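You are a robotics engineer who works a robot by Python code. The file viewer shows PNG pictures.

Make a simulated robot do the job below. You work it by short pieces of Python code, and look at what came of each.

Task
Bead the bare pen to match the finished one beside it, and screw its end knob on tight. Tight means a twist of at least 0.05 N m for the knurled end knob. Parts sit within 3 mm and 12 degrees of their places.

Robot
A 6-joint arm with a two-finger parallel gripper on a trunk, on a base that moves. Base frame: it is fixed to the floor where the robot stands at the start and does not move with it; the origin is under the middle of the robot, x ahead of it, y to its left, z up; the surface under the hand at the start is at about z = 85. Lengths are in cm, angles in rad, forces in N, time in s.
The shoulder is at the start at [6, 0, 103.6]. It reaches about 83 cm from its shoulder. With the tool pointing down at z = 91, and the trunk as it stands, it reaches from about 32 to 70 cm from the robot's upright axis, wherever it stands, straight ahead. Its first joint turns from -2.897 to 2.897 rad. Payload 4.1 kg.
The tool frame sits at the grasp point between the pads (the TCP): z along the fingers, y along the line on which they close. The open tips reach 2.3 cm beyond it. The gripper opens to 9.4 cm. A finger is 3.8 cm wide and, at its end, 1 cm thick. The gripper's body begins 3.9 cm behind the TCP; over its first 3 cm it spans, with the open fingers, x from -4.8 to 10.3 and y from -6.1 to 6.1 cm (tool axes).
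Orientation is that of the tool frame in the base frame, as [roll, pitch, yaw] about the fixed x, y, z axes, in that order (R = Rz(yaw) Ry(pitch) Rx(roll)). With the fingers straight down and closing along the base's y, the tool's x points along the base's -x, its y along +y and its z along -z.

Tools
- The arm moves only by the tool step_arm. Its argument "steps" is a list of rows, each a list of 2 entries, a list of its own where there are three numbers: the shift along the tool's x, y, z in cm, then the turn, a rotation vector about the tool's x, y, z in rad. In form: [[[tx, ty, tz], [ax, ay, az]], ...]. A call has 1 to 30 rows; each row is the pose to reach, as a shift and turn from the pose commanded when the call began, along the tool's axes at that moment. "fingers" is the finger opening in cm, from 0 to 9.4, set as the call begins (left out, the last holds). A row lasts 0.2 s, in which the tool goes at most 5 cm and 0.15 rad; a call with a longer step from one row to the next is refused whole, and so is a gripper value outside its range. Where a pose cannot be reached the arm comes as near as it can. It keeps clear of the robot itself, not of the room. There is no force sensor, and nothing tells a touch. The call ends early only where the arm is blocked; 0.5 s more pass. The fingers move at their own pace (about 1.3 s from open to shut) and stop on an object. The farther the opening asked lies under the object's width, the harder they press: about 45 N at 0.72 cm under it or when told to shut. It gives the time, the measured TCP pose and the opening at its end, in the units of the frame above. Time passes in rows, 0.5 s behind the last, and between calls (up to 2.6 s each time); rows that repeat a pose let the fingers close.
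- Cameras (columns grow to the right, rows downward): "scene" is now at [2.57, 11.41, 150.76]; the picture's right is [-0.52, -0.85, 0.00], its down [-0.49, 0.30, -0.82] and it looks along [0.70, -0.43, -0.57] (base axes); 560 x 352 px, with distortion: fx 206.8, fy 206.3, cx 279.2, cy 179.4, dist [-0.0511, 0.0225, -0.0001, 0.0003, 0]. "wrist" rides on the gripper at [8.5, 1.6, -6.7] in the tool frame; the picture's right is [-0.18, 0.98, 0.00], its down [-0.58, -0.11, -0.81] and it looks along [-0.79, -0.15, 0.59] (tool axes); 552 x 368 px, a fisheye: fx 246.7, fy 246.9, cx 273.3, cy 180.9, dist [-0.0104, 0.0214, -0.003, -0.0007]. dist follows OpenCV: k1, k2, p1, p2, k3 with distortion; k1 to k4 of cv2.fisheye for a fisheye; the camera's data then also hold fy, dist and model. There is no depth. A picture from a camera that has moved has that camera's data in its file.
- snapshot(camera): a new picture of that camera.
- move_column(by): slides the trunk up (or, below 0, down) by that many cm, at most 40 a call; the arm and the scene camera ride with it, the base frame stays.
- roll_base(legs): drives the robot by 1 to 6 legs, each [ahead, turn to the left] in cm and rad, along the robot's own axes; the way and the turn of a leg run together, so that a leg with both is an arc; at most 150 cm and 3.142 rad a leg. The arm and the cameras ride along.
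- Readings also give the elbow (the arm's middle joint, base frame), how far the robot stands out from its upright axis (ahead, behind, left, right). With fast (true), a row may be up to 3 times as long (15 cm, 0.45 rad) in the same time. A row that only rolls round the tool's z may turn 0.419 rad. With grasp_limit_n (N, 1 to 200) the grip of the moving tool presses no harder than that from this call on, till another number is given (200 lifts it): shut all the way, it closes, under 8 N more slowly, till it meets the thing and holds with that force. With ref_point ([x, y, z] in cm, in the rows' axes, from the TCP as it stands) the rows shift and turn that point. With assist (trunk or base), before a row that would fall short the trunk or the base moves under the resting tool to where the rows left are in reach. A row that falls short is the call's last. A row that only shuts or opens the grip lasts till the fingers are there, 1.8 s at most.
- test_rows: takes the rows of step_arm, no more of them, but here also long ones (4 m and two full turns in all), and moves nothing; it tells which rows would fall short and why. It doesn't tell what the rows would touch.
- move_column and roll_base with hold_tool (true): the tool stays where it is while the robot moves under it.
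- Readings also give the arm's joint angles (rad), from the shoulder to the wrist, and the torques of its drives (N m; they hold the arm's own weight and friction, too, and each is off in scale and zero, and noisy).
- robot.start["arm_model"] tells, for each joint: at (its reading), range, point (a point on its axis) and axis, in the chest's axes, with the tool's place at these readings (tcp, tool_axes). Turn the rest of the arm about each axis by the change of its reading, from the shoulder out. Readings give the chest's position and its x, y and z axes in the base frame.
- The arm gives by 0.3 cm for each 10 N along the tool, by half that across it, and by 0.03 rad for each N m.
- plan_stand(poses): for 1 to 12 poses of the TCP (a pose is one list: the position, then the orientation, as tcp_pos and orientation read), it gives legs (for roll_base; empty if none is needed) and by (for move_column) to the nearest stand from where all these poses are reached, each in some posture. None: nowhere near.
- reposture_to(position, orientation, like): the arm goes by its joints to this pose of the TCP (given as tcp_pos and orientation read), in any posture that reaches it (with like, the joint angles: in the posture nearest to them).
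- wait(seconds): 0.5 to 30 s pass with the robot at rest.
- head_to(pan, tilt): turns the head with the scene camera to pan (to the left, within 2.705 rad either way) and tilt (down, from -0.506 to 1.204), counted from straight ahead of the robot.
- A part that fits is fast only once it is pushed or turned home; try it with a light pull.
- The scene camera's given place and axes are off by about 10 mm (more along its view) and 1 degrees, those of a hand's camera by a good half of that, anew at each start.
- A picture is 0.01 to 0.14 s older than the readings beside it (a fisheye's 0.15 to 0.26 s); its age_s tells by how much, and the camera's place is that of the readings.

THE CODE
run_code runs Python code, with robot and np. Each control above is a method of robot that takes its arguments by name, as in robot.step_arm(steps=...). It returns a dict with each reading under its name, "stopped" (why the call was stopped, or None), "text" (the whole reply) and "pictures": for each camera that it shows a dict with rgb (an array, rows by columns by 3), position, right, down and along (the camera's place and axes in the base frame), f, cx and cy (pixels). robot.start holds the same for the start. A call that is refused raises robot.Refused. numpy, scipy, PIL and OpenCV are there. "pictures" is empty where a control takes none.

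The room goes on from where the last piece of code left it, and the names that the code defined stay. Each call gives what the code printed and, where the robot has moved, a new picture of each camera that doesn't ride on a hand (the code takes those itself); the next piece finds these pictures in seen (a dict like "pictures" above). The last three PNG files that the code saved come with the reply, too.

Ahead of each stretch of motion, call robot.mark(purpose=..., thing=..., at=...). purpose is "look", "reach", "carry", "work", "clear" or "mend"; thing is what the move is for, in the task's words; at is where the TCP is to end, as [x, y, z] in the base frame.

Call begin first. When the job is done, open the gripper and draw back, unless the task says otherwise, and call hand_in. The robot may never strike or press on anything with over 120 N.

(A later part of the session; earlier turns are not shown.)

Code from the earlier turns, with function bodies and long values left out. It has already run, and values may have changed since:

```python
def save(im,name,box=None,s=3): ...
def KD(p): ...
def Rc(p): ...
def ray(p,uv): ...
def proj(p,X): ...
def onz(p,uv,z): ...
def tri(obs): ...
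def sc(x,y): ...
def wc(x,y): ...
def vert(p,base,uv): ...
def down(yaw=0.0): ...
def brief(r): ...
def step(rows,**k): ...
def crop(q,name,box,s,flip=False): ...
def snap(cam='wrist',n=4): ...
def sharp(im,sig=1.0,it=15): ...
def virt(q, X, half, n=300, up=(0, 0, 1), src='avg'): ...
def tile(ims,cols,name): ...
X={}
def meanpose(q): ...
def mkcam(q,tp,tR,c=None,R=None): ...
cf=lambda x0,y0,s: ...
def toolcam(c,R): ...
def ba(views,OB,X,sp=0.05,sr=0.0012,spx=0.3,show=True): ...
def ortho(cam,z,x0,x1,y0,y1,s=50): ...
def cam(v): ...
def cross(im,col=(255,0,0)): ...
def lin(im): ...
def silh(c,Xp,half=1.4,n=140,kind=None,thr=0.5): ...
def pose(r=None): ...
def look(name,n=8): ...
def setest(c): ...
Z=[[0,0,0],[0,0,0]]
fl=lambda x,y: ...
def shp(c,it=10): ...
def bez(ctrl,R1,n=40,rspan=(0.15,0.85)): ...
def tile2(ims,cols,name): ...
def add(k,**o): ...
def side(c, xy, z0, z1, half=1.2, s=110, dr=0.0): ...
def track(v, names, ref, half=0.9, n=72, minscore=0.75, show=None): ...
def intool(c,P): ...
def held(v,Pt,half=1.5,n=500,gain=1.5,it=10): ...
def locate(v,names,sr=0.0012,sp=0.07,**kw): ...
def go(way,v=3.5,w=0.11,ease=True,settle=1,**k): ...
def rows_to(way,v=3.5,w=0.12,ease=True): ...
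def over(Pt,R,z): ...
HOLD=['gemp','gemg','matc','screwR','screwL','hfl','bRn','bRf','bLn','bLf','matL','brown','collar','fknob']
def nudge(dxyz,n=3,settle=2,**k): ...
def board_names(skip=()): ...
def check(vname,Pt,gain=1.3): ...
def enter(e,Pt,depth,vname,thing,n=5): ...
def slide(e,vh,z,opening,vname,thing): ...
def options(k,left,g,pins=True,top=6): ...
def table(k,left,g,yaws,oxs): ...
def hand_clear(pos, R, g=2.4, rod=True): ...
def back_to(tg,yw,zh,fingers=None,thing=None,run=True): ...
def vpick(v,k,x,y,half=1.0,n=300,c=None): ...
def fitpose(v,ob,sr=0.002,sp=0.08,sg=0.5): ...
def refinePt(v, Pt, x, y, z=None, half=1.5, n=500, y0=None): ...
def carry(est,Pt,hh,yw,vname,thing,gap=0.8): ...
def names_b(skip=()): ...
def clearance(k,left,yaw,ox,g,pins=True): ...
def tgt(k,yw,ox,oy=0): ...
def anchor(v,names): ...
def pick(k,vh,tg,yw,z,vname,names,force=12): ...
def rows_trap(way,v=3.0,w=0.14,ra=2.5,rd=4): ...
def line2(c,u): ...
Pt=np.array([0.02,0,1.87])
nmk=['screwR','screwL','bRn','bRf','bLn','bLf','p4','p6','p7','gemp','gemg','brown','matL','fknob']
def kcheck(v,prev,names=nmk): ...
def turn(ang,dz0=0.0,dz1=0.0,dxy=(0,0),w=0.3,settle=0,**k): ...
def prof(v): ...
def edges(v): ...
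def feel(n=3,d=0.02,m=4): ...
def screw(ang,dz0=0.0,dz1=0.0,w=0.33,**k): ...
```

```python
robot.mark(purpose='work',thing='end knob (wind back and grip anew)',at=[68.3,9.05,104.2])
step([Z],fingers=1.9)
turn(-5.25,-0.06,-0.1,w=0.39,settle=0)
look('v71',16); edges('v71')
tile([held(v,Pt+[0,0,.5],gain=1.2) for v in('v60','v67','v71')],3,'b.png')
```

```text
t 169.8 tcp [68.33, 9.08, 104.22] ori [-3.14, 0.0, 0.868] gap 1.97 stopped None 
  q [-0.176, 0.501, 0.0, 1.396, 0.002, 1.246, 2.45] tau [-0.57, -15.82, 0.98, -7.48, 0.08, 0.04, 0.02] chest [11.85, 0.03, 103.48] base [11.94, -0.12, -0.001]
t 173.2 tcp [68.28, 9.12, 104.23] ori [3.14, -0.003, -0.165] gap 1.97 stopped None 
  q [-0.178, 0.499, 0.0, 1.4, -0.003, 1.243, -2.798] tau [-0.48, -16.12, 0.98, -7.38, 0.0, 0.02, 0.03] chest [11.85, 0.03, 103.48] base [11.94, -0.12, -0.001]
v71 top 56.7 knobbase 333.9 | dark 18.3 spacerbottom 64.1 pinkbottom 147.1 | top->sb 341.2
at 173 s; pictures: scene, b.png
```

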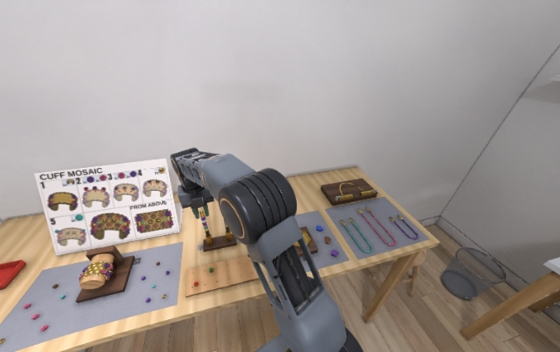

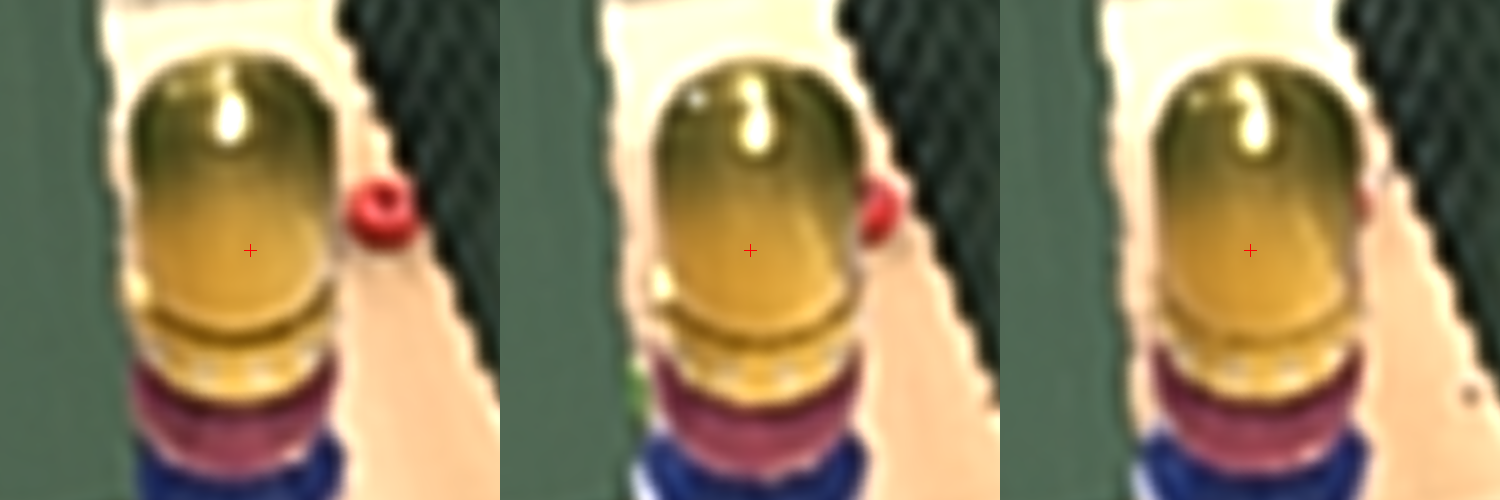

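```python
robot.mark(purpose='work',thing='end knob (screw it tight)',at=[68.3,9.05,104.1])
step([Z],fingers=0,grasp_limit_n=12)
look('v72',12); edges('v72')
vs=['v72']
for i in range(2):
    r=screw(1.42,0.05 if i==0 else 0.0,0.08 if i==0 else 0.02)
    v='v73_%d'%i; look(v,12); edges(v); vs.append(v)
    if r['joint torques'][6]>0.11: break
tile([held(v,Pt+[0,0,.5],gain=1.2) for v in vs],3,'b.png')
```

```text
t 174.1 tcp [68.2, 9.02, 104.13] ori [3.14, -0.003, -0.163] gap 1.21 stopped None 
  q [-0.18, 0.499, 0.0, 1.4, -0.005, 1.243, -2.8] tau [-0.75, -15.74, 1.01, -7.53, 0.03, 0.03, 0.06] chest [11.85, 0.03, 103.48] base [11.94, -0.12, -0.001]
v72 top 57.0 knobbase 340.2 | dark 41.6 spacerbottom 59.8 pinkbottom 141.0 | top->sb 343.1
t 176.0 tcp [68.23, 9.01, 104.1] ori [3.137, -0.001, -1.586] gap 1.21 stopped None 
  q [-0.178, 0.506, 0.0, 1.389, 0.0, 1.25, -1.377] tau [-0.78, -16.4, 0.96, -6.99, -0.04, -0.05, 0.06] chest [11.85, 0.03, 103.48] base [11.94, -0.12, -0.001]
v73_0 top 56.7 knobbase 336.0 | dark 30.3 spacerbottom 68.5 pinkbottom 145.8 | top->sb 347.8
t 177.8 tcp [68.22, 8.97, 104.09] ori [-3.138, -0.003, -3.001] gap 1.21 stopped None 
  q [-0.178, 0.504, 0.0, 1.393, -0.003, 1.25, 0.04] tau [-0.83, -15.54, 0.98, -7.55, 0.0, 0.14, 0.05] chest [11.85, 0.03, 103.48] base [11.94, -0.12, -0.001]
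v73_1 top 56.8 knobbase 339.1 | dark 19.0 spacerbottom 67.1 pinkbottom 142.2 | top->sb 349.5
at 178 s; pictures: scene, b.png
```

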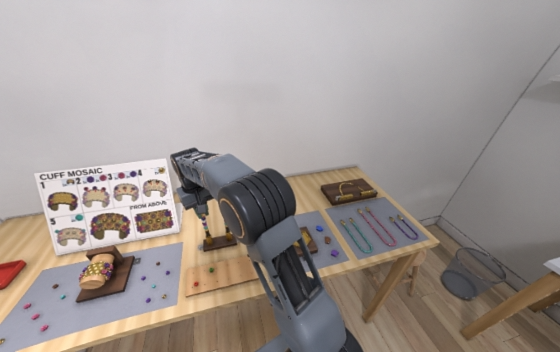

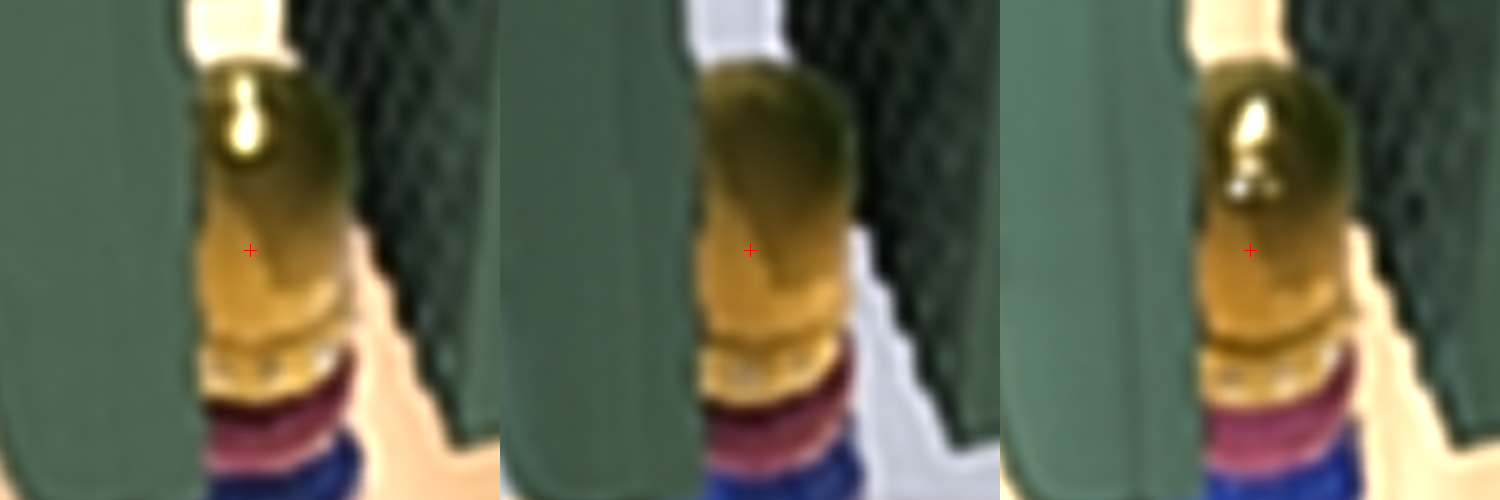

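```python
vs=['v73_1']
for i in range(2):
    r=screw(1.38,0.0,0.02)
    v='v74_%d'%i; look(v,12); edges(v); vs.append(v)
    if r['joint torques'][6]>0.11: break
tile([held(v,Pt+[0,0,.5],gain=1.2) for v in vs],3,'b.png')
```

```text
t 179.7 tcp [68.21, 8.98, 104.07] ori [-3.139, -0.001, 1.898] gap 1.21 stopped None 
  q [-0.178, 0.503, 0.0, 1.395, -0.002, 1.246, 1.422] tau [-0.82, -16.03, 0.93, -7.39, 0.1, 0.03, 0.07] chest [11.85, 0.03, 103.48] base [11.94, -0.12, -0.001]
v74_0 top 56.3 knobbase 338.6 | dark 49.2 spacerbottom 66.2 pinkbottom 142.4 | top->sb 348.5
t 181.5 tcp [68.23, 9.11, 104.1] ori [-3.141, 0.002, 0.52] gap 1.21 stopped None 
  q [-0.176, 0.503, 0.0, 1.396, 0.002, 1.244, 2.798] tau [-0.71, -16.18, 0.97, -7.22, 0.04, 0.0, 0.05] chest [11.85, 0.03, 103.48] base [11.94, -0.12, -0.001]
v74_1 top 56.2 knobbase 335.6 | dark 40.7 spacerbottom 62.8 pinkbottom 145.4 | top->sb 342.3
at 181 s; pictures: scene, b.png
```

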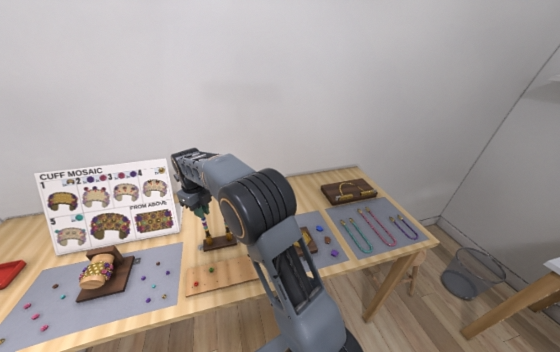

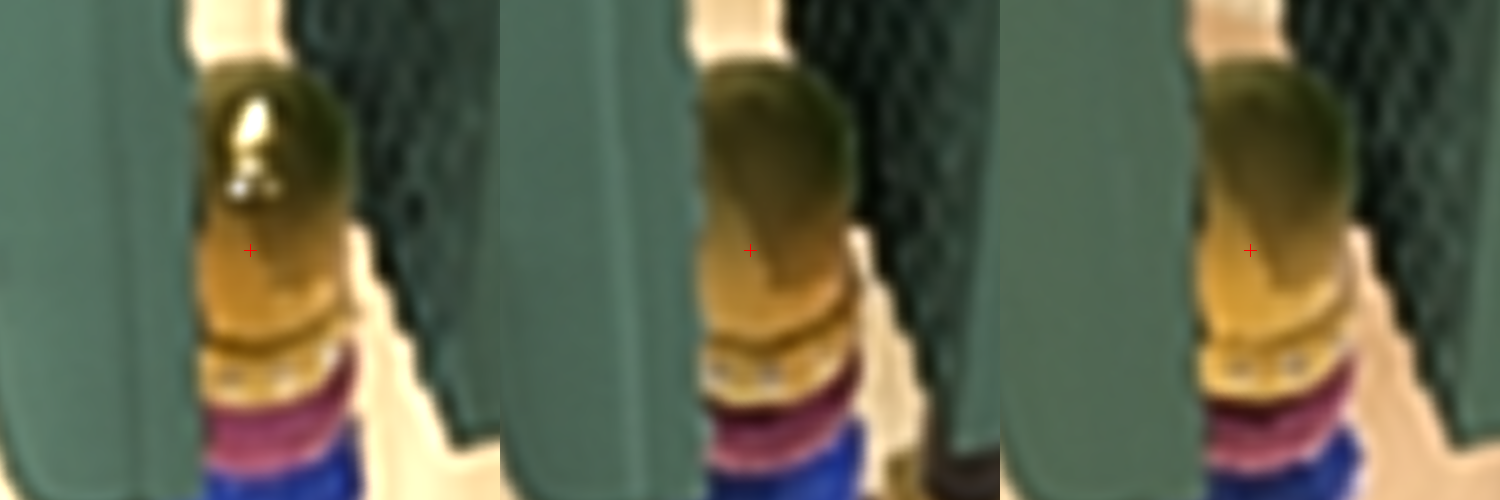

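```python
ims=[]
for v in ['v57','v62','v69','v73_1']:
    c=locate(v,HOLD[:-2],sr=0.01); ims.append(side(shp(c),[68.35,9.05],89,104,s=70,dr=.62))
for v in ['v58','v66','v74_1']:
    c=cam(v); ims.append(side(shp(c),[68.25,9.05],89,104,s=70,dr=.62))
tile(ims,7,'a.png')
```

```text
v57 tp [ 68.25   9.02 104.25] +- [0.06 0.05 0.04] d [ 0.   -0.02 -0.04] [ 0.31 -0.1   0.44] | gemg 0.1,0.1 matc -0.3,-0.1 screwR 0.3,0.0 screwL 0.0,-0.2 hfl -0.6,0.1 bRf 0.2,-0.1 bLn -0.0,0.2 bLf -0.2,0.2 matL 0.0,-0.2 brown 0.2,-0.1
v62 tp [ 68.34   8.96 104.16] +- [0.06 0.07 0.05] d [ 0.01 -0.08 -0.08] [ 0.61 -0.06  0.56] | gemg 0.2,0.1 matc -0.3,-0.1 screwR 0.3,0.1 screwL -0.1,-0.1 hfl -0.5,0.0 bRf 0.1,-0.1 bLn 0.1,0.2 bLf -0.2,0.2 matL -0.1,-0.3 brown 0.5,-0.1
v69 tp [ 68.26   9.   104.17] +- [0.07 0.05 0.04] d [ 0.02 -0.03 -0.  ] [ 0.36 -0.47  0.99] | gemg 0.1,0.1 matc -0.3,-0.1 screwR 0.3,0.1 screwL -0.1,-0.1 hfl -0.7,0.2 bRf 0.1,-0.1 bLn 0.1,0.3 bLf -0.2,0.1 matL 0.0,-0.4 brown 0.6,-0.1
v73_1 tp [ 68.28   8.98 104.09] +- [0.07 0.05 0.04] d [ 0.02 -0.04 -0.01] [ 0.25 -0.49  1.43] | gemg 0.1,0.1 matc -0.3,-0.1 screwR 0.2,0.2 screwL -0.0,-0.1 hfl -0.7,0.3 bRf 0.1,-0.2 bLn 0.2,0.4 bLf -0.2,0.1 matL -0.1,-0.5 brown 0.5,-0.2
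at 181 s; pictures: a.png
```

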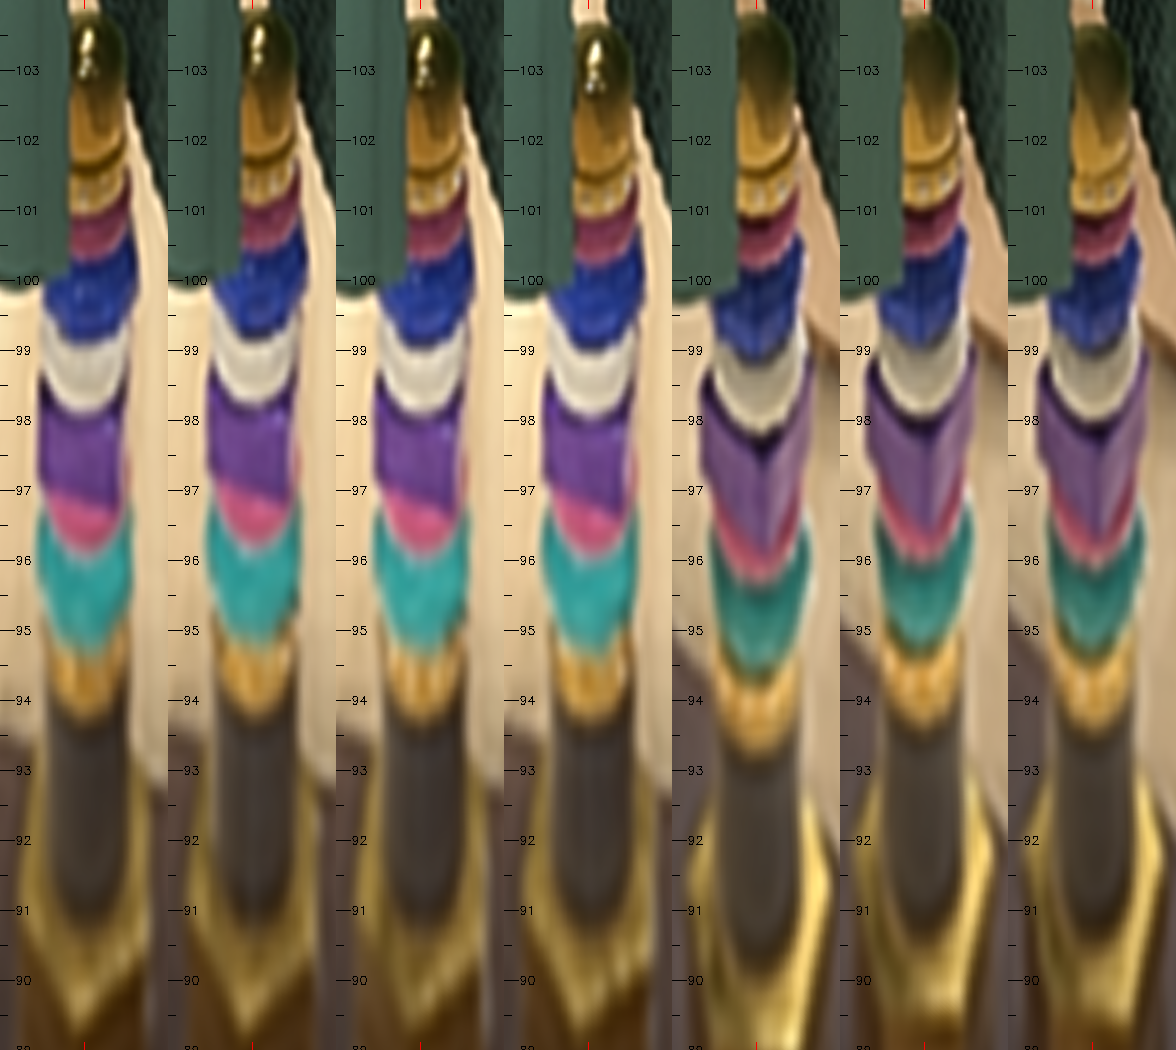

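```python
robot.mark(purpose='work',thing='end knob (wind back and grip anew)',at=[68.3,9.05,104.15])
step([Z],fingers=1.9)
turn(-5.6,-0.05,-0.08,w=0.39,settle=0)
look('v75',16); edges('v75')
tile([held(v,Pt+[0,0,.5],gain=1.2) for v in('v67','v71','v75')],3,'b.png')
```

```text
t 182.0 tcp [68.23, 9.11, 104.09] ori [-3.138, 0.002, 0.521] gap 1.92 stopped None 
  q [-0.176, 0.503, 0.0, 1.396, 0.002, 1.244, 2.8] tau [-0.67, -15.8, 0.96, -7.48, 0.06, 0.03, 0.03] chest [11.85, 0.03, 103.48] base [11.94, -0.12, -0.001]
t 185.6 tcp [68.25, 9.12, 104.08] ori [3.139, -0.003, -0.164] gap 1.92 stopped None 
  q [-0.178, 0.501, 0.0, 1.398, -0.002, 1.241, -2.8] tau [-0.73, -15.97, 0.98, -7.26, 0.02, -0.04, 0.02] chest [11.85, 0.03, 103.48] base [11.94, -0.12, -0.001]
v75 top 48.7 knobbase 332.7 | dark 25.8 spacerbottom 57.2 pinkbottom 139.5 | top->sb 341.1
at 186 s; pictures: scene, b.png
```

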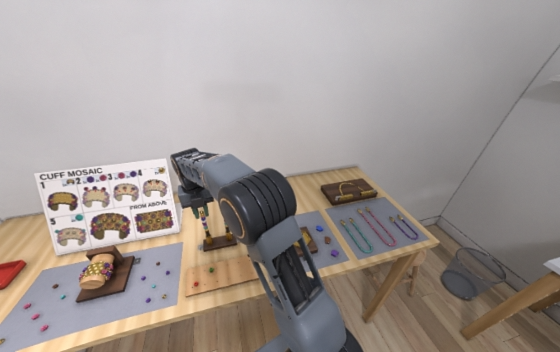

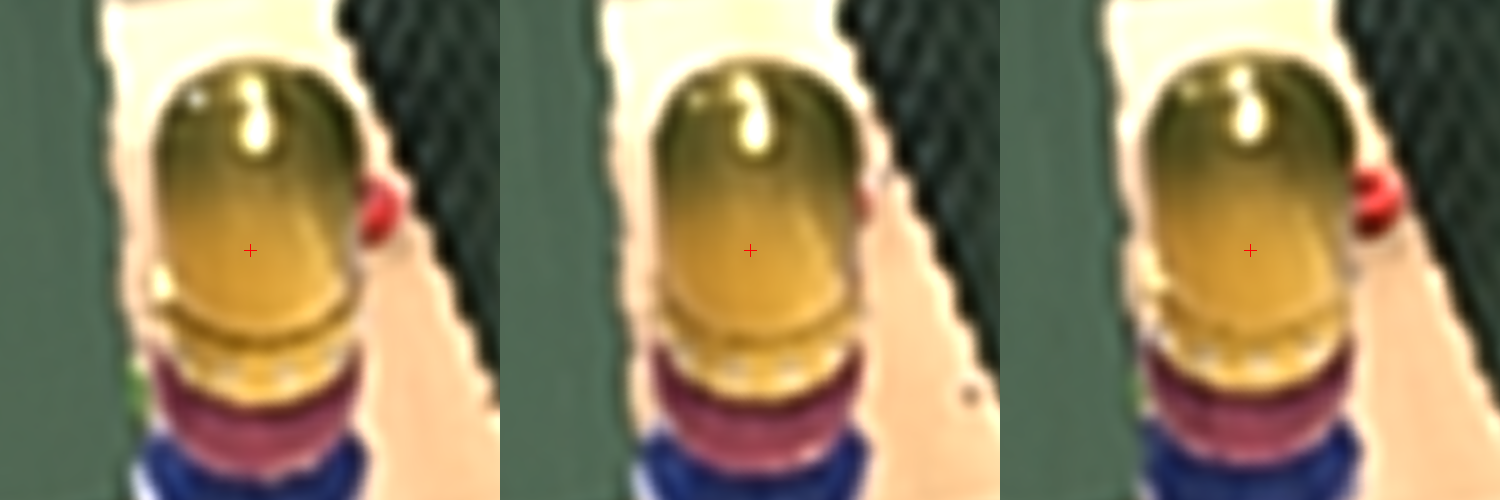

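```python
robot.mark(purpose='work',thing='end knob (screw it tight)',at=[68.3,9.05,104.1])
step([[[0,0,-0.05],[0,0,0]]],fingers=0,grasp_limit_n=12)
look('v76',12); edges('v76')
vs=['v76']
for i in range(2):
    r=screw(1.42,0.03 if i==0 else 0.0,0.06 if i==0 else 0.02)
    v='v77_%d'%i; look(v,12); edges(v); vs.append(v)
    if r['joint torques'][6]>0.11: break
tile([held(v,Pt+[0,0,.5],gain=1.2) for v in vs],3,'b.png')
```

```text
t 186.8 tcp [68.44, 8.96, 104.17] ori [3.139, -0.003, -0.161] gap 1.19 stopped None 
  q [-0.176, 0.503, 0.0, 1.393, -0.003, 1.244, -2.803] tau [-0.76, -15.74, 0.92, -7.38, 0.01, 0.03, 0.05] chest [11.85, 0.03, 103.48] base [11.94, -0.12, -0.001]
v76 top 54.5 knobbase 327.9 | dark 38.8 spacerbottom 60.7 pinkbottom 138.2 | top->sb 334.1
t 188.7 tcp [68.4, 9.03, 104.06] ori [-3.14, -0.003, -1.581] gap 1.22 stopped None 
  q [-0.178, 0.501, 0.0, 1.398, -0.003, 1.243, -1.381] tau [-0.82, -15.67, 0.93, -7.36, 0.02, 0.1, 0.08] chest [11.85, 0.03, 103.48] base [11.94, -0.12, -0.001]
v77_0 top 56.9 knobbase 332.8 | dark 18.0 spacerbottom 68.6 pinkbottom 140.7 | top->sb 344.6
t 191.2 tcp [68.39, 9.03, 104.02] ori [3.138, 0.001, -3.004] gap 1.22 stopped None 
  q [-0.176, 0.499, 0.0, 1.4, 0.003, 1.243, 0.038] tau [-0.63, -17.93, 0.99, -9.07, 0.0, 0.18, 0.06] chest [11.88, 0.04, 103.48] base [11.94, -0.12, -0.001]
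v77_1 top 56.6 knobbase 334.1 | dark 20.8 spacerbottom 71.5 pinkbottom 139.8 | top->sb 348.9
at 191 s; pictures: scene, b.png
```

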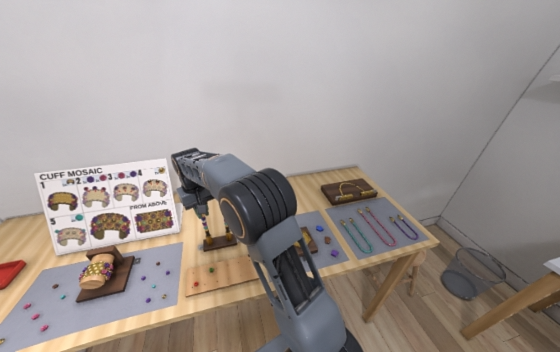

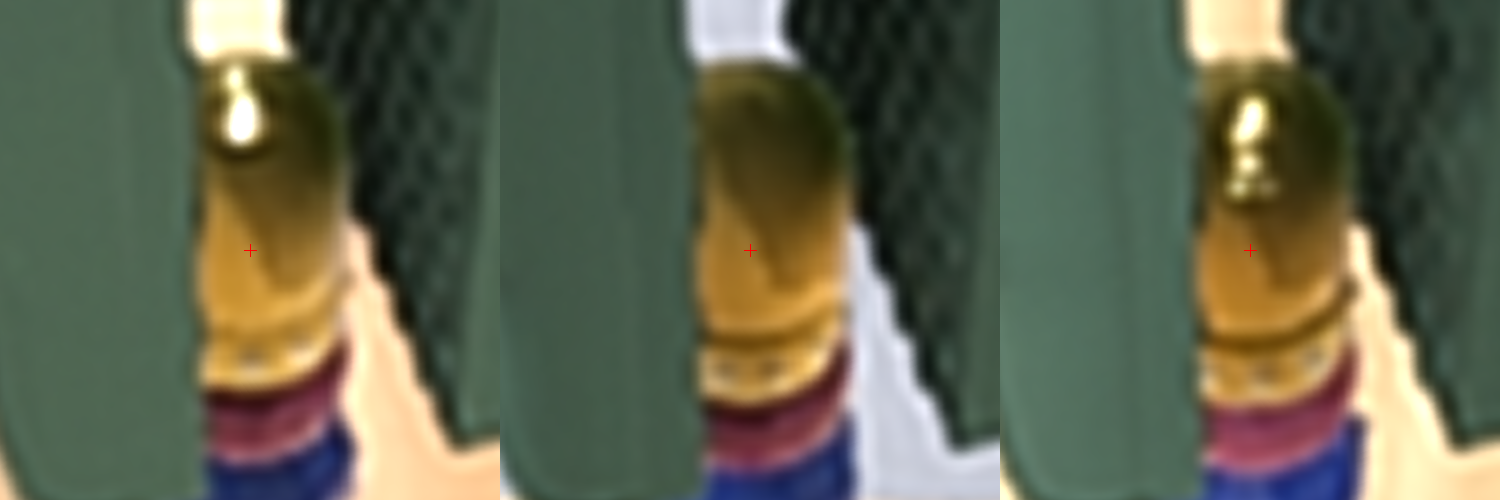

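```python
feel(2,0.03,4)
look('v78',16); edges('v78')
ims=[]
for v in ['v69','v73_1','v77_1','v78']:
    c=locate(v,HOLD[:-2],sr=0.02); ims.append(side(shp(c),[68.35,9.05],89,104,s=70,dr=.62))
tile(ims,4,'a.png')
tile([held(v,Pt+[0,0,.5],gain=1.2) for v in('v77_1','v78')],2,'b.png')
```

```text
t 192.3 tcp [68.28, 9.11, 104.19] ori [3.14, 0.0, -3.119] gap 1.21 stopped None 
  q [-0.176, 0.503, 0.0, 1.395, 0.002, 1.246, 0.154] tau [-0.73, -16.79, 0.99, -8.49, 0.07, 0.07, 0.07] chest [11.86, 0.03, 103.48] base [11.94, -0.12, -0.001]
t 193.3 tcp [68.27, 9.09, 104.24] ori [3.14, -0.001, 3.042] gap 1.21 stopped None 
  q [-0.176, 0.501, 0.0, 1.393, 0.002, 1.248, 0.274] tau [-0.67, -16.89, 0.94, -8.38, 0.03, 0.11, 0.05] chest [11.87, 0.03, 103.48] base [11.94, -0.12, -0.001]
T7 [0.07, 0.05] 0.060000000000000005
v78 top 71.3 knobbase 349.1 | dark 18.2 spacerbottom 66.3 pinkbottom 139.8 | top->sb 344.1
v69 tp [ 68.25   9.   104.17] +- [0.07 0.05 0.04] d [ 0.01 -0.04 -0.  ] [ 0.38 -0.5   1.  ] | gemg 0.0,0.1 matc -0.3,-0.1 screwR 0.3,0.1 screwL -0.1,-0.1 hfl -0.7,0.2 bRf 0.1,-0.1 bLn 0.1,0.3 bLf -0.2,0.1 matL -0.0,-0.4 brown 0.6,-0.1
v73_1 tp [ 68.28   8.97 104.09] +- [0.07 0.05 0.04] d [ 0.01 -0.04 -0.01] [ 0.27 -0.53  1.45] | gemg 0.1,0.0 matc -0.3,-0.1 screwR 0.2,0.2 screwL -0.0,-0.1 hfl -0.7,0.3 bRf 0.1,-0.2 bLn 0.2,0.4 bLf -0.2,0.1 matL -0.1,-0.5 brown 0.5,-0.1
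v77_1 tp [ 68.33   8.96 104.06] +- [0.07 0.06 0.04] d [-0.   -0.04  0.  ] [ 0.32  0.07 -0.16] | gemg 0.0,0.0 matc -0.4,-0.1 screwR 0.3,0.1 screwL -0.2,-0.1 hfl -0.8,0.3 bRf 0.2,-0.1 bLn -0.0,0.3 bLf -0.1,0.1 matL 0.1,-0.2 brown 0.6,-0.2
v78 tp [ 68.37   8.99 104.18] +- [0.07 0.05 0.03] d [-0.03 -0.03 -0.  ] [ 0.48 -0.06  2.63] | gemp 0.1,-0.1 matc -0.5,0.0 screwR 0.2,0.1 screwL -0.2,0.1 hfl 0.0,-0.2 bRn -0.2,0.2 bRf 0.5,0.0 bLn -0.7,-0.6 bLf 0.2,-0.3 matL 0.0,0.4 brown 0.1,0.1
at 193 s; pictures: scene, a.png, b.png
```

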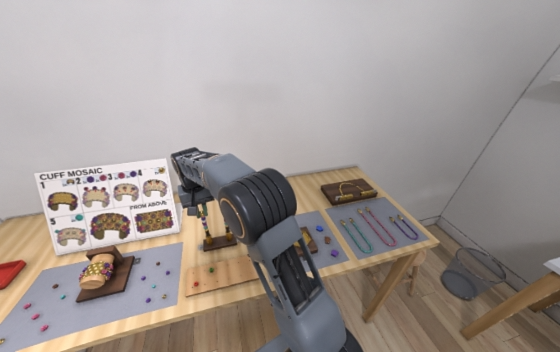

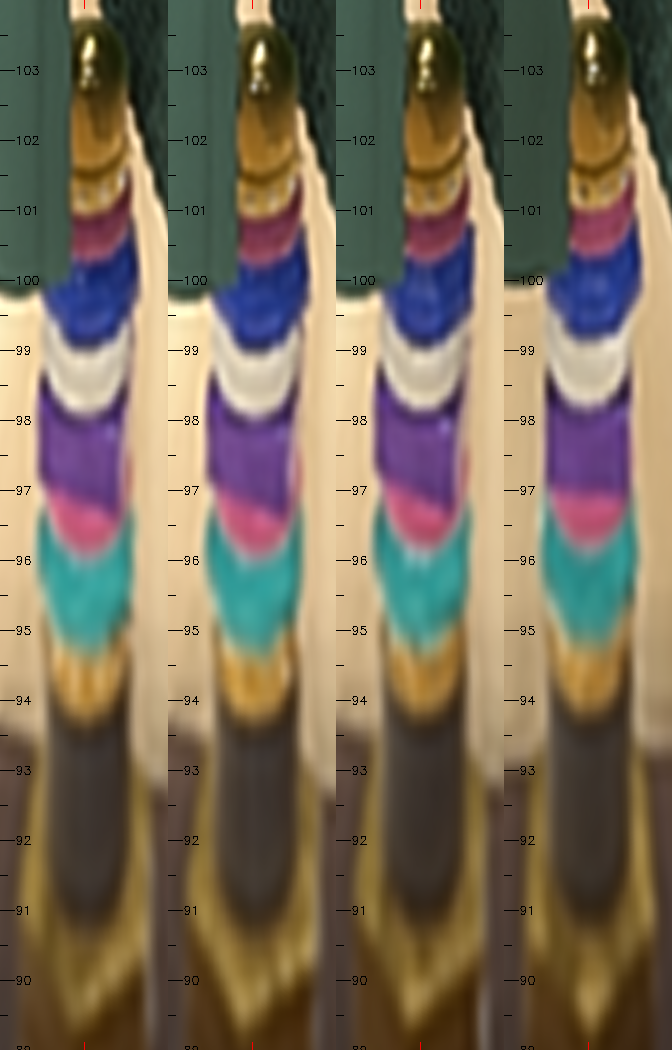

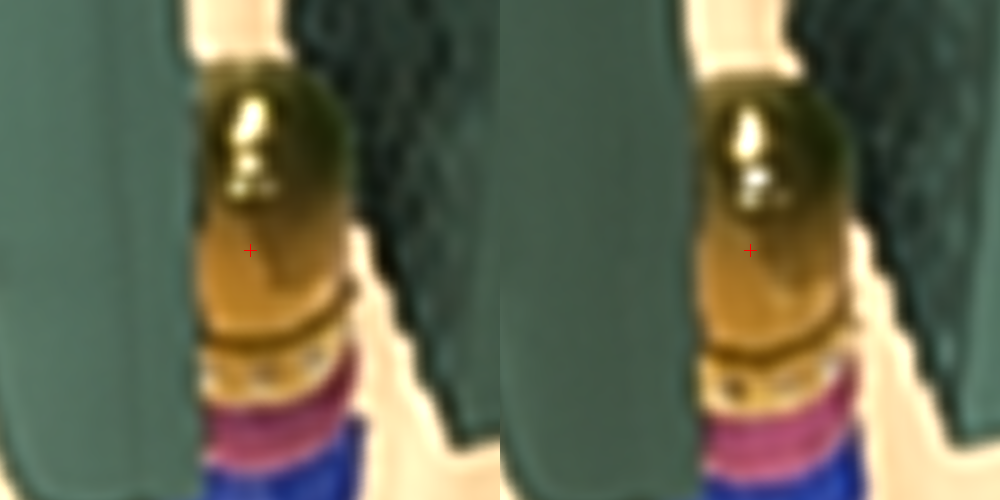

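```python
robot.mark(purpose='work',thing='end knob (screw it tight)',at=[68.3,9.05,104.1])
step([[[0,0,0.06],[0,0,0]],[[0,0,0.12],[0,0,0]]],fingers=0,grasp_limit_n=24)
feel(3,0.03,4)
look('v79',16); edges('v79')
tile([held(v,Pt+[0,0,.5],gain=1.2) for v in('v78','v79')],2,'b.png')
```

```text
t 194.0 tcp [68.3, 8.94, 104.29] ori [3.139, 0.001, 3.045] gap 1.17 stopped None 
  q [-0.175, 0.497, 0.0, 1.4, 0.003, 1.243, 0.272] tau [-0.09, -14.94, 0.96, -6.35, -0.05, 0.22, 0.02] chest [11.84, 0.03, 103.49] base [11.94, -0.12, -0.001]
t 195.5 tcp [68.31, 8.98, 104.26] ori [-3.14, 0.001, 2.917] gap 1.15 stopped None 
  q [-0.176, 0.499, 0.0, 1.398, 0.0, 1.243, 0.4] tau [-0.47, -14.64, 0.93, -6.28, -0.03, 0.12, 0.04] chest [11.84, 0.03, 103.48] base [11.94, -0.12, -0.001]
t 197.0 tcp [68.25, 9.01, 104.23] ori [3.141, 0.002, 2.799] gap 1.14 stopped None 
  q [-0.178, 0.499, 0.0, 1.398, 0.0, 1.243, 0.52] tau [-0.74, -14.58, 0.92, -6.25, 0.01, 0.0, 0.08] chest [11.84, 0.03, 103.49] base [11.94, -0.12, -0.001]
t 198.1 tcp [68.26, 9.01, 104.21] ori [3.139, 0.007, 2.684] gap 1.14 stopped None 
  q [-0.178, 0.499, 0.0, 1.4, -0.002, 1.237, 0.635] tau [-0.52, -14.08, 0.93, -5.6, 0.07, 0.03, 0.09] chest [11.83, 0.02, 103.49] base [11.94, -0.12, -0.001]
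T7 [0.04, 0.08, 0.09] 0.06999999999999999
v79 top 65.4 knobbase 342.4 | dark 21.5 spacerbottom 73.0 pinkbottom 139.6 | top->sb 350.0
at 198 s; pictures: scene, b.png
```

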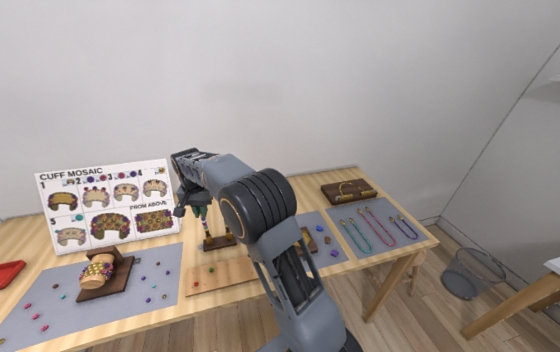

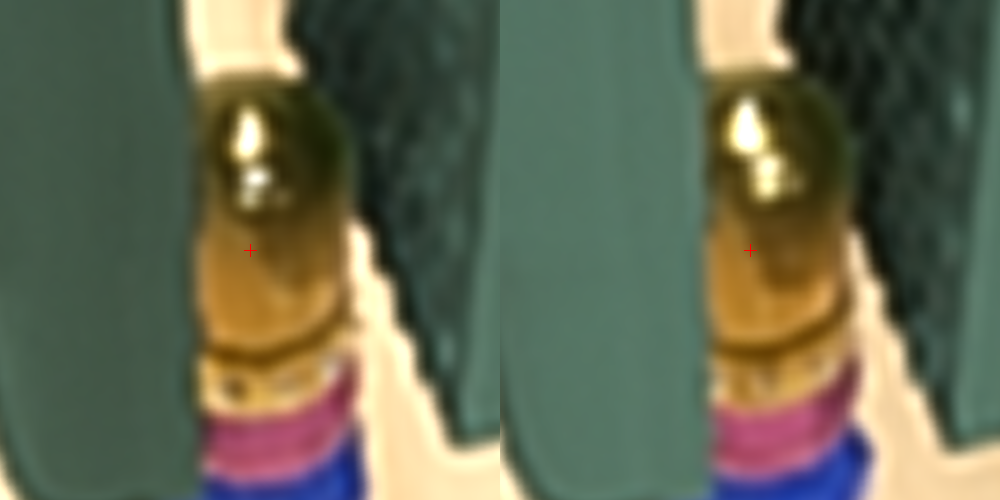

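```python
for i in range(4):
    t=feel(1,0.04,4)[0]
    look('v80_%d'%i,8); edges('v80_%d'%i)
    if t>0.15: break
tile([held(v,Pt+[0,0,.5],gain=1.2) for v in('v79','v80_%d'%i)],2,'b.png')
```

```text
t 199.2 tcp [68.28, 9.02, 104.2] ori [-3.139, 0.001, 2.523] gap 1.14 stopped None 
  q [-0.178, 0.503, 0.0, 1.395, -0.003, 1.246, 0.799] tau [-0.84, -14.5, 0.97, -6.88, -0.03, 0.08, 0.09] chest [11.84, 0.03, 103.48] base [11.94, -0.12, -0.001]
T7 [0.09] 0.09
v80_0 top 64.3 knobbase 341.4 | dark 17.4 spacerbottom 72.9 pinkbottom 139.8 | top->sb 350.0
t 200.2 tcp [68.26, 9.02, 104.2] ori [-3.139, 0.002, 2.366] gap 1.14 stopped None 
  q [-0.178, 0.503, 0.0, 1.395, -0.003, 1.246, 0.955] tau [-0.66, -14.88, 1.02, -6.28, 0.09, 0.03, 0.08] chest [11.84, 0.02, 103.48] base [11.94, -0.12, -0.001]
T7 [0.08] 0.08
v80_1 top 64.0 knobbase 340.9 | dark 16.9 spacerbottom 68.0 pinkbottom 140.0 | top->sb 344.9
t 201.2 tcp [68.26, 9.02, 104.2] ori [-3.14, 0.002, 2.202] gap 1.14 stopped None 
  q [-0.178, 0.501, 0.0, 1.396, -0.003, 1.244, 1.119] tau [-0.62, -14.75, 0.96, -6.15, 0.08, 0.06, 0.09] chest [11.84, 0.02, 103.48] base [11.94, -0.12, -0.001]
T7 [0.09] 0.09
v80_2 top 63.7 knobbase 340.7 | dark 44.5 spacerbottom 66.8 pinkbottom 140.6 | top->sb 343.8
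t 202.2 tcp [68.3, 9.0, 104.2] ori [-3.139, 0.001, 2.044] gap 1.14 stopped None 
  q [-0.178, 0.503, 0.0, 1.393, -0.003, 1.244, 1.276] tau [-0.49, -14.72, 1.01, -6.54, 0.03, -0.03, 0.11] chest [11.83, 0.03, 103.48] base [11.94, -0.12, -0.001]
T7 [0.11] 0.11
v80_3 top 63.7 knobbase 340.7 | dark 43.5 spacerbottom 65.9 pinkbottom 141.2 | top->sb 342.9
at 202 s; pictures: scene, b.png
```

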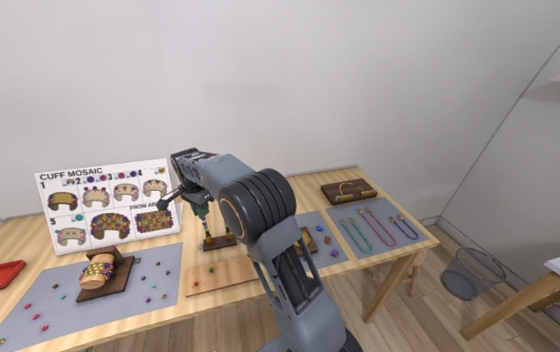

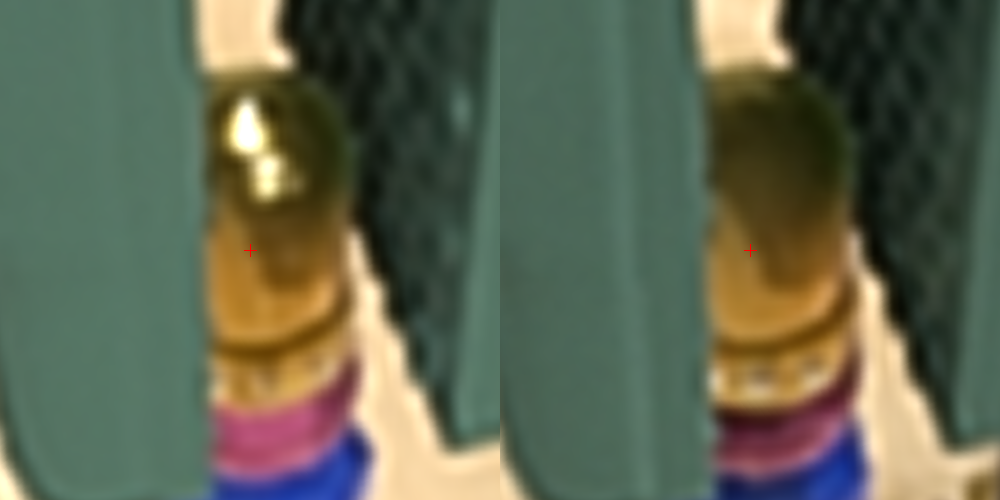

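```python
hist=[]
for i in range(5):
    r=step([[[0,0,0],[0,0,a]] for a in(.07,.16,.23,.27,.30)]); hist.append(r['joint torques'][6])
    look('v81_%d'%i,8); edges('v81_%d'%i)
    if hist[-1]>0.18 or (len(hist)>1 and np.mean(hist[-2:])>=0.145): break
print(hist)
tile([held(v,Pt+[0,0,.5],gain=1.2) for v in('v80_3','v81_%d'%i)],2,'b.png')
```

```text
t 203.5 tcp [68.27, 9.02, 104.19] ori [-3.14, 0.005, 1.741] gap 1.14 stopped None 
  q [-0.18, 0.501, 0.0, 1.396, -0.003, 1.243, 1.58] tau [-0.66, -14.96, 0.91, -6.16, 0.08, 0.02, 0.12] chest [11.84, 0.02, 103.48] base [11.94, -0.12, -0.001]
v81_0 top 57.1 knobbase 341.3 | dark 17.0 spacerbottom 65.0 pinkbottom 139.7 | top->sb 349.2
t 204.8 tcp [68.3, 9.0, 104.19] ori [3.14, 0.002, 1.442] gap 1.14 stopped None 
  q [-0.178, 0.504, 0.0, 1.393, -0.003, 1.246, 1.878] tau [-0.93, -15.01, 1.0, -6.28, -0.04, -0.09, 0.09] chest [11.84, 0.02, 103.48] base [11.94, -0.12, -0.001]
v81_1 top 80.8 knobbase 341.1 | dark 44.7 spacerbottom 64.9 pinkbottom 139.9 | top->sb 325.1
t 206.0 tcp [68.29, 9.01, 104.18] ori [-3.141, 0.002, 1.142] gap 1.14 stopped None 
  q [-0.178, 0.503, 0.0, 1.395, -0.002, 1.244, 2.178] tau [-0.66, -15.01, 0.91, -6.19, 0.05, -0.07, 0.13] chest [11.84, 0.03, 103.48] base [11.94, -0.12, -0.001]
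v81_2 top 57.0 knobbase 341.0 | dark 17.8 spacerbottom 63.9 pinkbottom 140.0 | top->sb 347.9
t 207.5 tcp [68.29, 8.99, 104.14] ori [-3.14, 0.0, 0.844] gap 1.16 stopped None 
  q [-0.176, 0.504, 0.0, 1.395, 0.0, 1.244, 2.475] tau [-0.63, -15.13, 0.91, -6.43, 0.02, -0.12, 0.14] chest [11.83, 0.03, 103.48] base [11.94, -0.12, -0.001]
v81_3 top 63.1 knobbase 335.7 | dark 38.8 spacerbottom 65.7 pinkbottom 144.8 | top->sb 338.3
t 208.9 tcp [68.32, 8.99, 104.11] ori [-3.138, 0.001, 0.537] gap 1.17 stopped None 
  q [-0.176, 0.504, 0.0, 1.393, 0.002, 1.244, 2.779] tau [-0.85, -14.96, 0.95, -6.24, -0.04, -0.1, 0.12] chest [11.84, 0.03, 103.48] base [11.94, -0.12, -0.001]
v81_4 top 54.6 knobbase 332.3 | dark 43.5 spacerbottom 61.3 pinkbottom 133.8 | top->sb 339.0
[0.12, 0.09, 0.13, 0.14, 0.12]
at 209 s; pictures: scene, b.png
```

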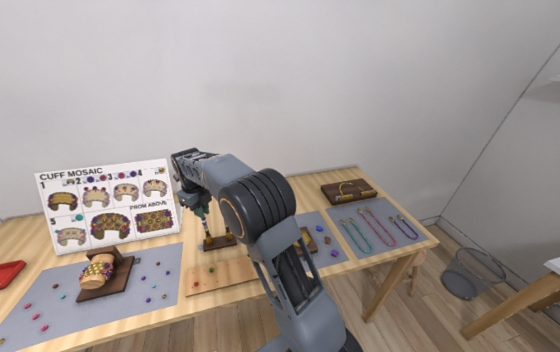

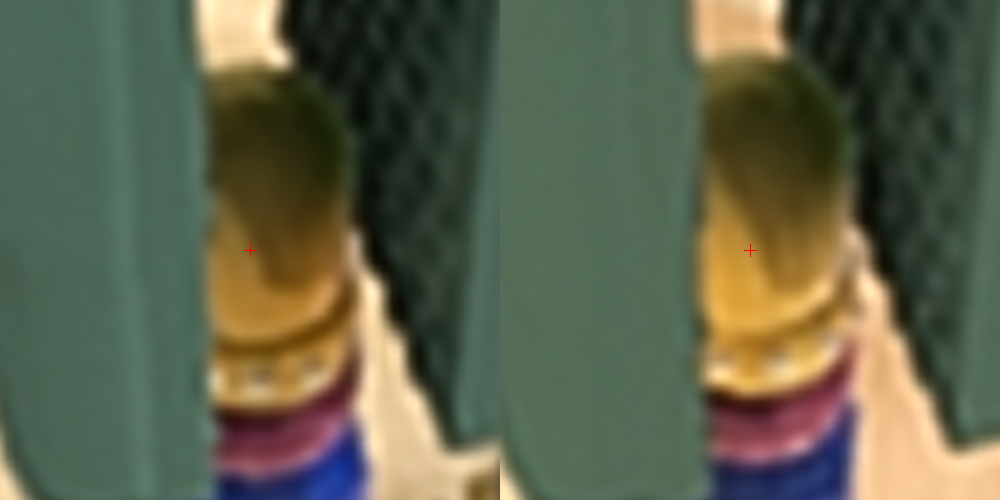

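```python
robot.mark(purpose='work',thing='end knob (wind back and grip anew)',at=[68.3,9.05,104.1])
step([Z],fingers=1.9)
turn(-2.3,-0.1,-0.15,w=0.39,settle=0)
look('v82',16); edges('v82'); c=locate('v82',HOLD[:-2],sr=0.02)
tile([held(v,Pt+[0,0,.5],gain=1.2) for v in('v81_4','v82')],2,'b.png')
tile([side(shp(c),[68.37,9.03],92.5,104,s=85,dr=.62),side(shp(c),X['fknob'][:2],92.5,104,s=85,dr=.62)],2,'a.png')
```

```text
t 209.6 tcp [68.51, 9.0, 103.91] ori [-3.138, 0.001, 0.537] gap 1.88 stopped None 
  q [-0.176, 0.508, 0.0, 1.391, 0.002, 1.243, 2.779] tau [-0.63, -16.34, 0.93, -7.19, -0.02, -0.06, 0.05] chest [11.85, 0.03, 103.48] base [11.94, -0.12, -0.001]
t 211.4 tcp [68.24, 8.99, 104.12] ori [3.14, 0.002, 2.841] gap 1.88 stopped None 
  q [-0.176, 0.499, 0.0, 1.398, 0.0, 1.241, 0.478] tau [-0.7, -15.5, 1.01, -7.59, 0.06, 0.06, 0.03] chest [11.85, 0.03, 103.48] base [11.94, -0.12, -0.001]
v82 top 79.1 knobbase 351.9 | dark 16.4 spacerbottom 71.5 pinkbottom 138.7 | top->sb 344.3
v82 tp [ 68.29   9.   104.22] +- [0.07 0.07 0.08] d [0.01 0.02 0.06] [ 0.89 -0.12 -4.93] | screwR -0.2,-0.5 screwL -0.4,1.5 hfl 0.3,-0.5 bRn -1.2,0.1 bRf 0.3,0.2 bLf 1.1,0.0
at 211 s; pictures: scene, b.png, a.png
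```

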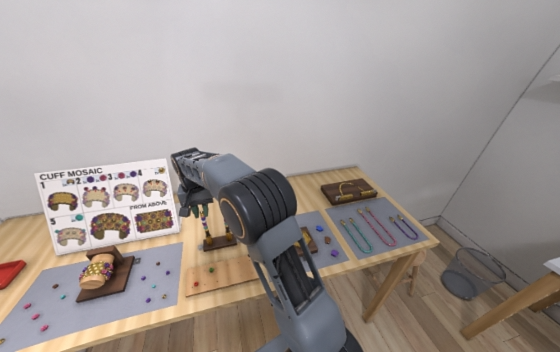

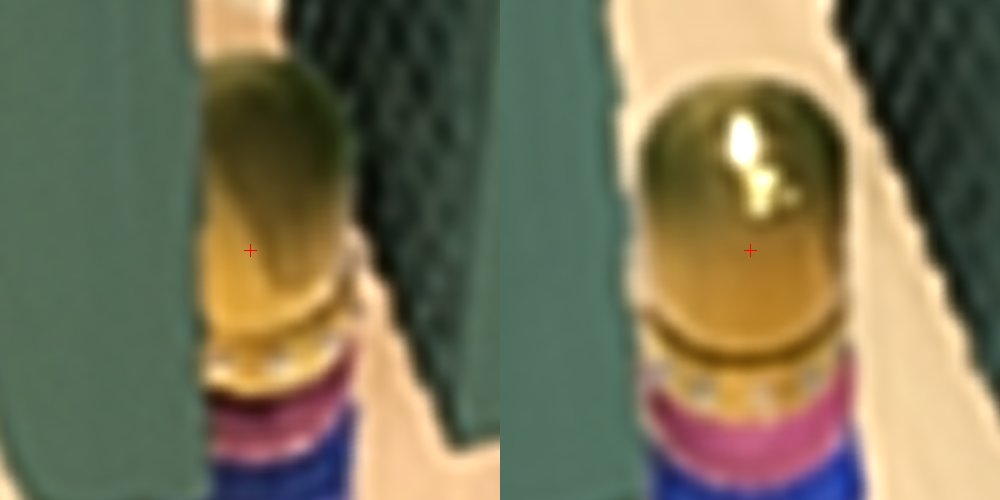

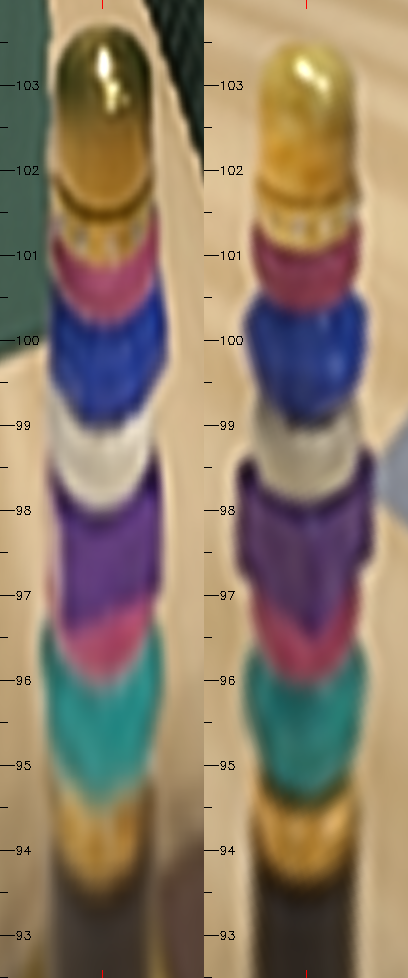

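```python
robot.mark(purpose='work',thing='end knob (screw it tight)',at=[68.3,9.05,104.05])
step([[[0,0.02,0.12],[0,0,0]]],fingers=0,grasp_limit_n=34)
look('v83',8); edges('v83')
hist=[]
for i in range(4):
    r=step([[[0,0,0],[0,0,a]] for a in(.07,.16,.23,.27,.30)]); hist.append(r['joint torques'][6])
    look('v84_%d'%i,8); edges('v84_%d'%i)
    if hist[-1]>0.19 or (len(hist)>1 and np.mean(hist[-2:])>=0.155): break
print(hist)
tile([held(v,Pt+[0,0,.5],gain=1.2) for v in('v83','v84_%d'%i)],2,'b.png')
```

```text
t 212.1 tcp [68.27, 9.12, 104.13] ori [-3.141, 0.002, 2.843] gap 1.17 stopped None 
  q [-0.178, 0.499, 0.0, 1.4, 0.0, 1.239, 0.476] tau [-0.82, -15.88, 0.97, -7.19, 0.03, 0.08, 0.04] chest [11.85, 0.03, 103.48] base [11.94, -0.12, -0.001]
v83 top 56.5 knobbase 334.8 | dark 20.3 spacerbottom 71.5 pinkbottom 146.0 | top->sb 349.9
t 213.5 tcp [68.29, 9.13, 104.12] ori [3.141, 0.003, 2.54] gap 1.13 stopped None 
  q [-0.178, 0.501, 0.0, 1.398, -0.002, 1.241, 0.778] tau [-1.1, -16.19, 0.9, -7.09, -0.01, -0.01, 0.1] chest [11.85, 0.03, 103.48] base [11.94, -0.12, -0.001]
v84_0 top 55.2 knobbase 332.4 | dark 18.4 spacerbottom 74.0 pinkbottom 140.9 | top->sb 351.1
t 214.9 tcp [68.32, 9.13, 104.12] ori [-3.141, 0.004, 2.239] gap 1.13 stopped None 
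  q [-0.178, 0.504, 0.0, 1.395, -0.003, 1.244, 1.082] tau [-0.56, -15.8, 0.97, -7.59, 0.07, -0.06, 0.13] chest [11.85, 0.03, 103.48] base [11.94, -0.12, -0.001]
v84_1 top 55.8 knobbase 333.4 | dark 21.2 spacerbottom 72.0 pinkbottom 147.2 | top->sb 349.6
t 216.2 tcp [68.27, 9.14, 104.11] ori [-3.141, 0.007, 1.937] gap 1.13 stopped None 
  q [-0.18, 0.503, 0.0, 1.396, -0.005, 1.243, 1.386] tau [-0.76, -15.07, 0.94, -6.31, 0.13, 0.0, 0.13] chest [11.84, 0.02, 103.48] base [11.94, -0.12, -0.001]
v84_2 top 55.7 knobbase 333.4 | dark 21.2 spacerbottom 71.7 pinkbottom 147.6 | top->sb 349.4
t 217.5 tcp [68.28, 9.13, 104.11] ori [3.141, 0.005, 1.641] gap 1.13 stopped None 
  q [-0.18, 0.503, 0.0, 1.396, -0.005, 1.243, 1.681] tau [-0.74, -15.02, 0.97, -6.32, 0.06, -0.06, 0.15] chest [11.84, 0.02, 103.48] base [11.94, -0.12, -0.001]
v84_3 top 48.1 knobbase 333.6 | dark 19.7 spacerbottom 71.1 pinkbottom 147.1 | top->sb 356.6
[0.1, 0.13, 0.13, 0.15]
at 218 s; pictures: scene, b.png
```

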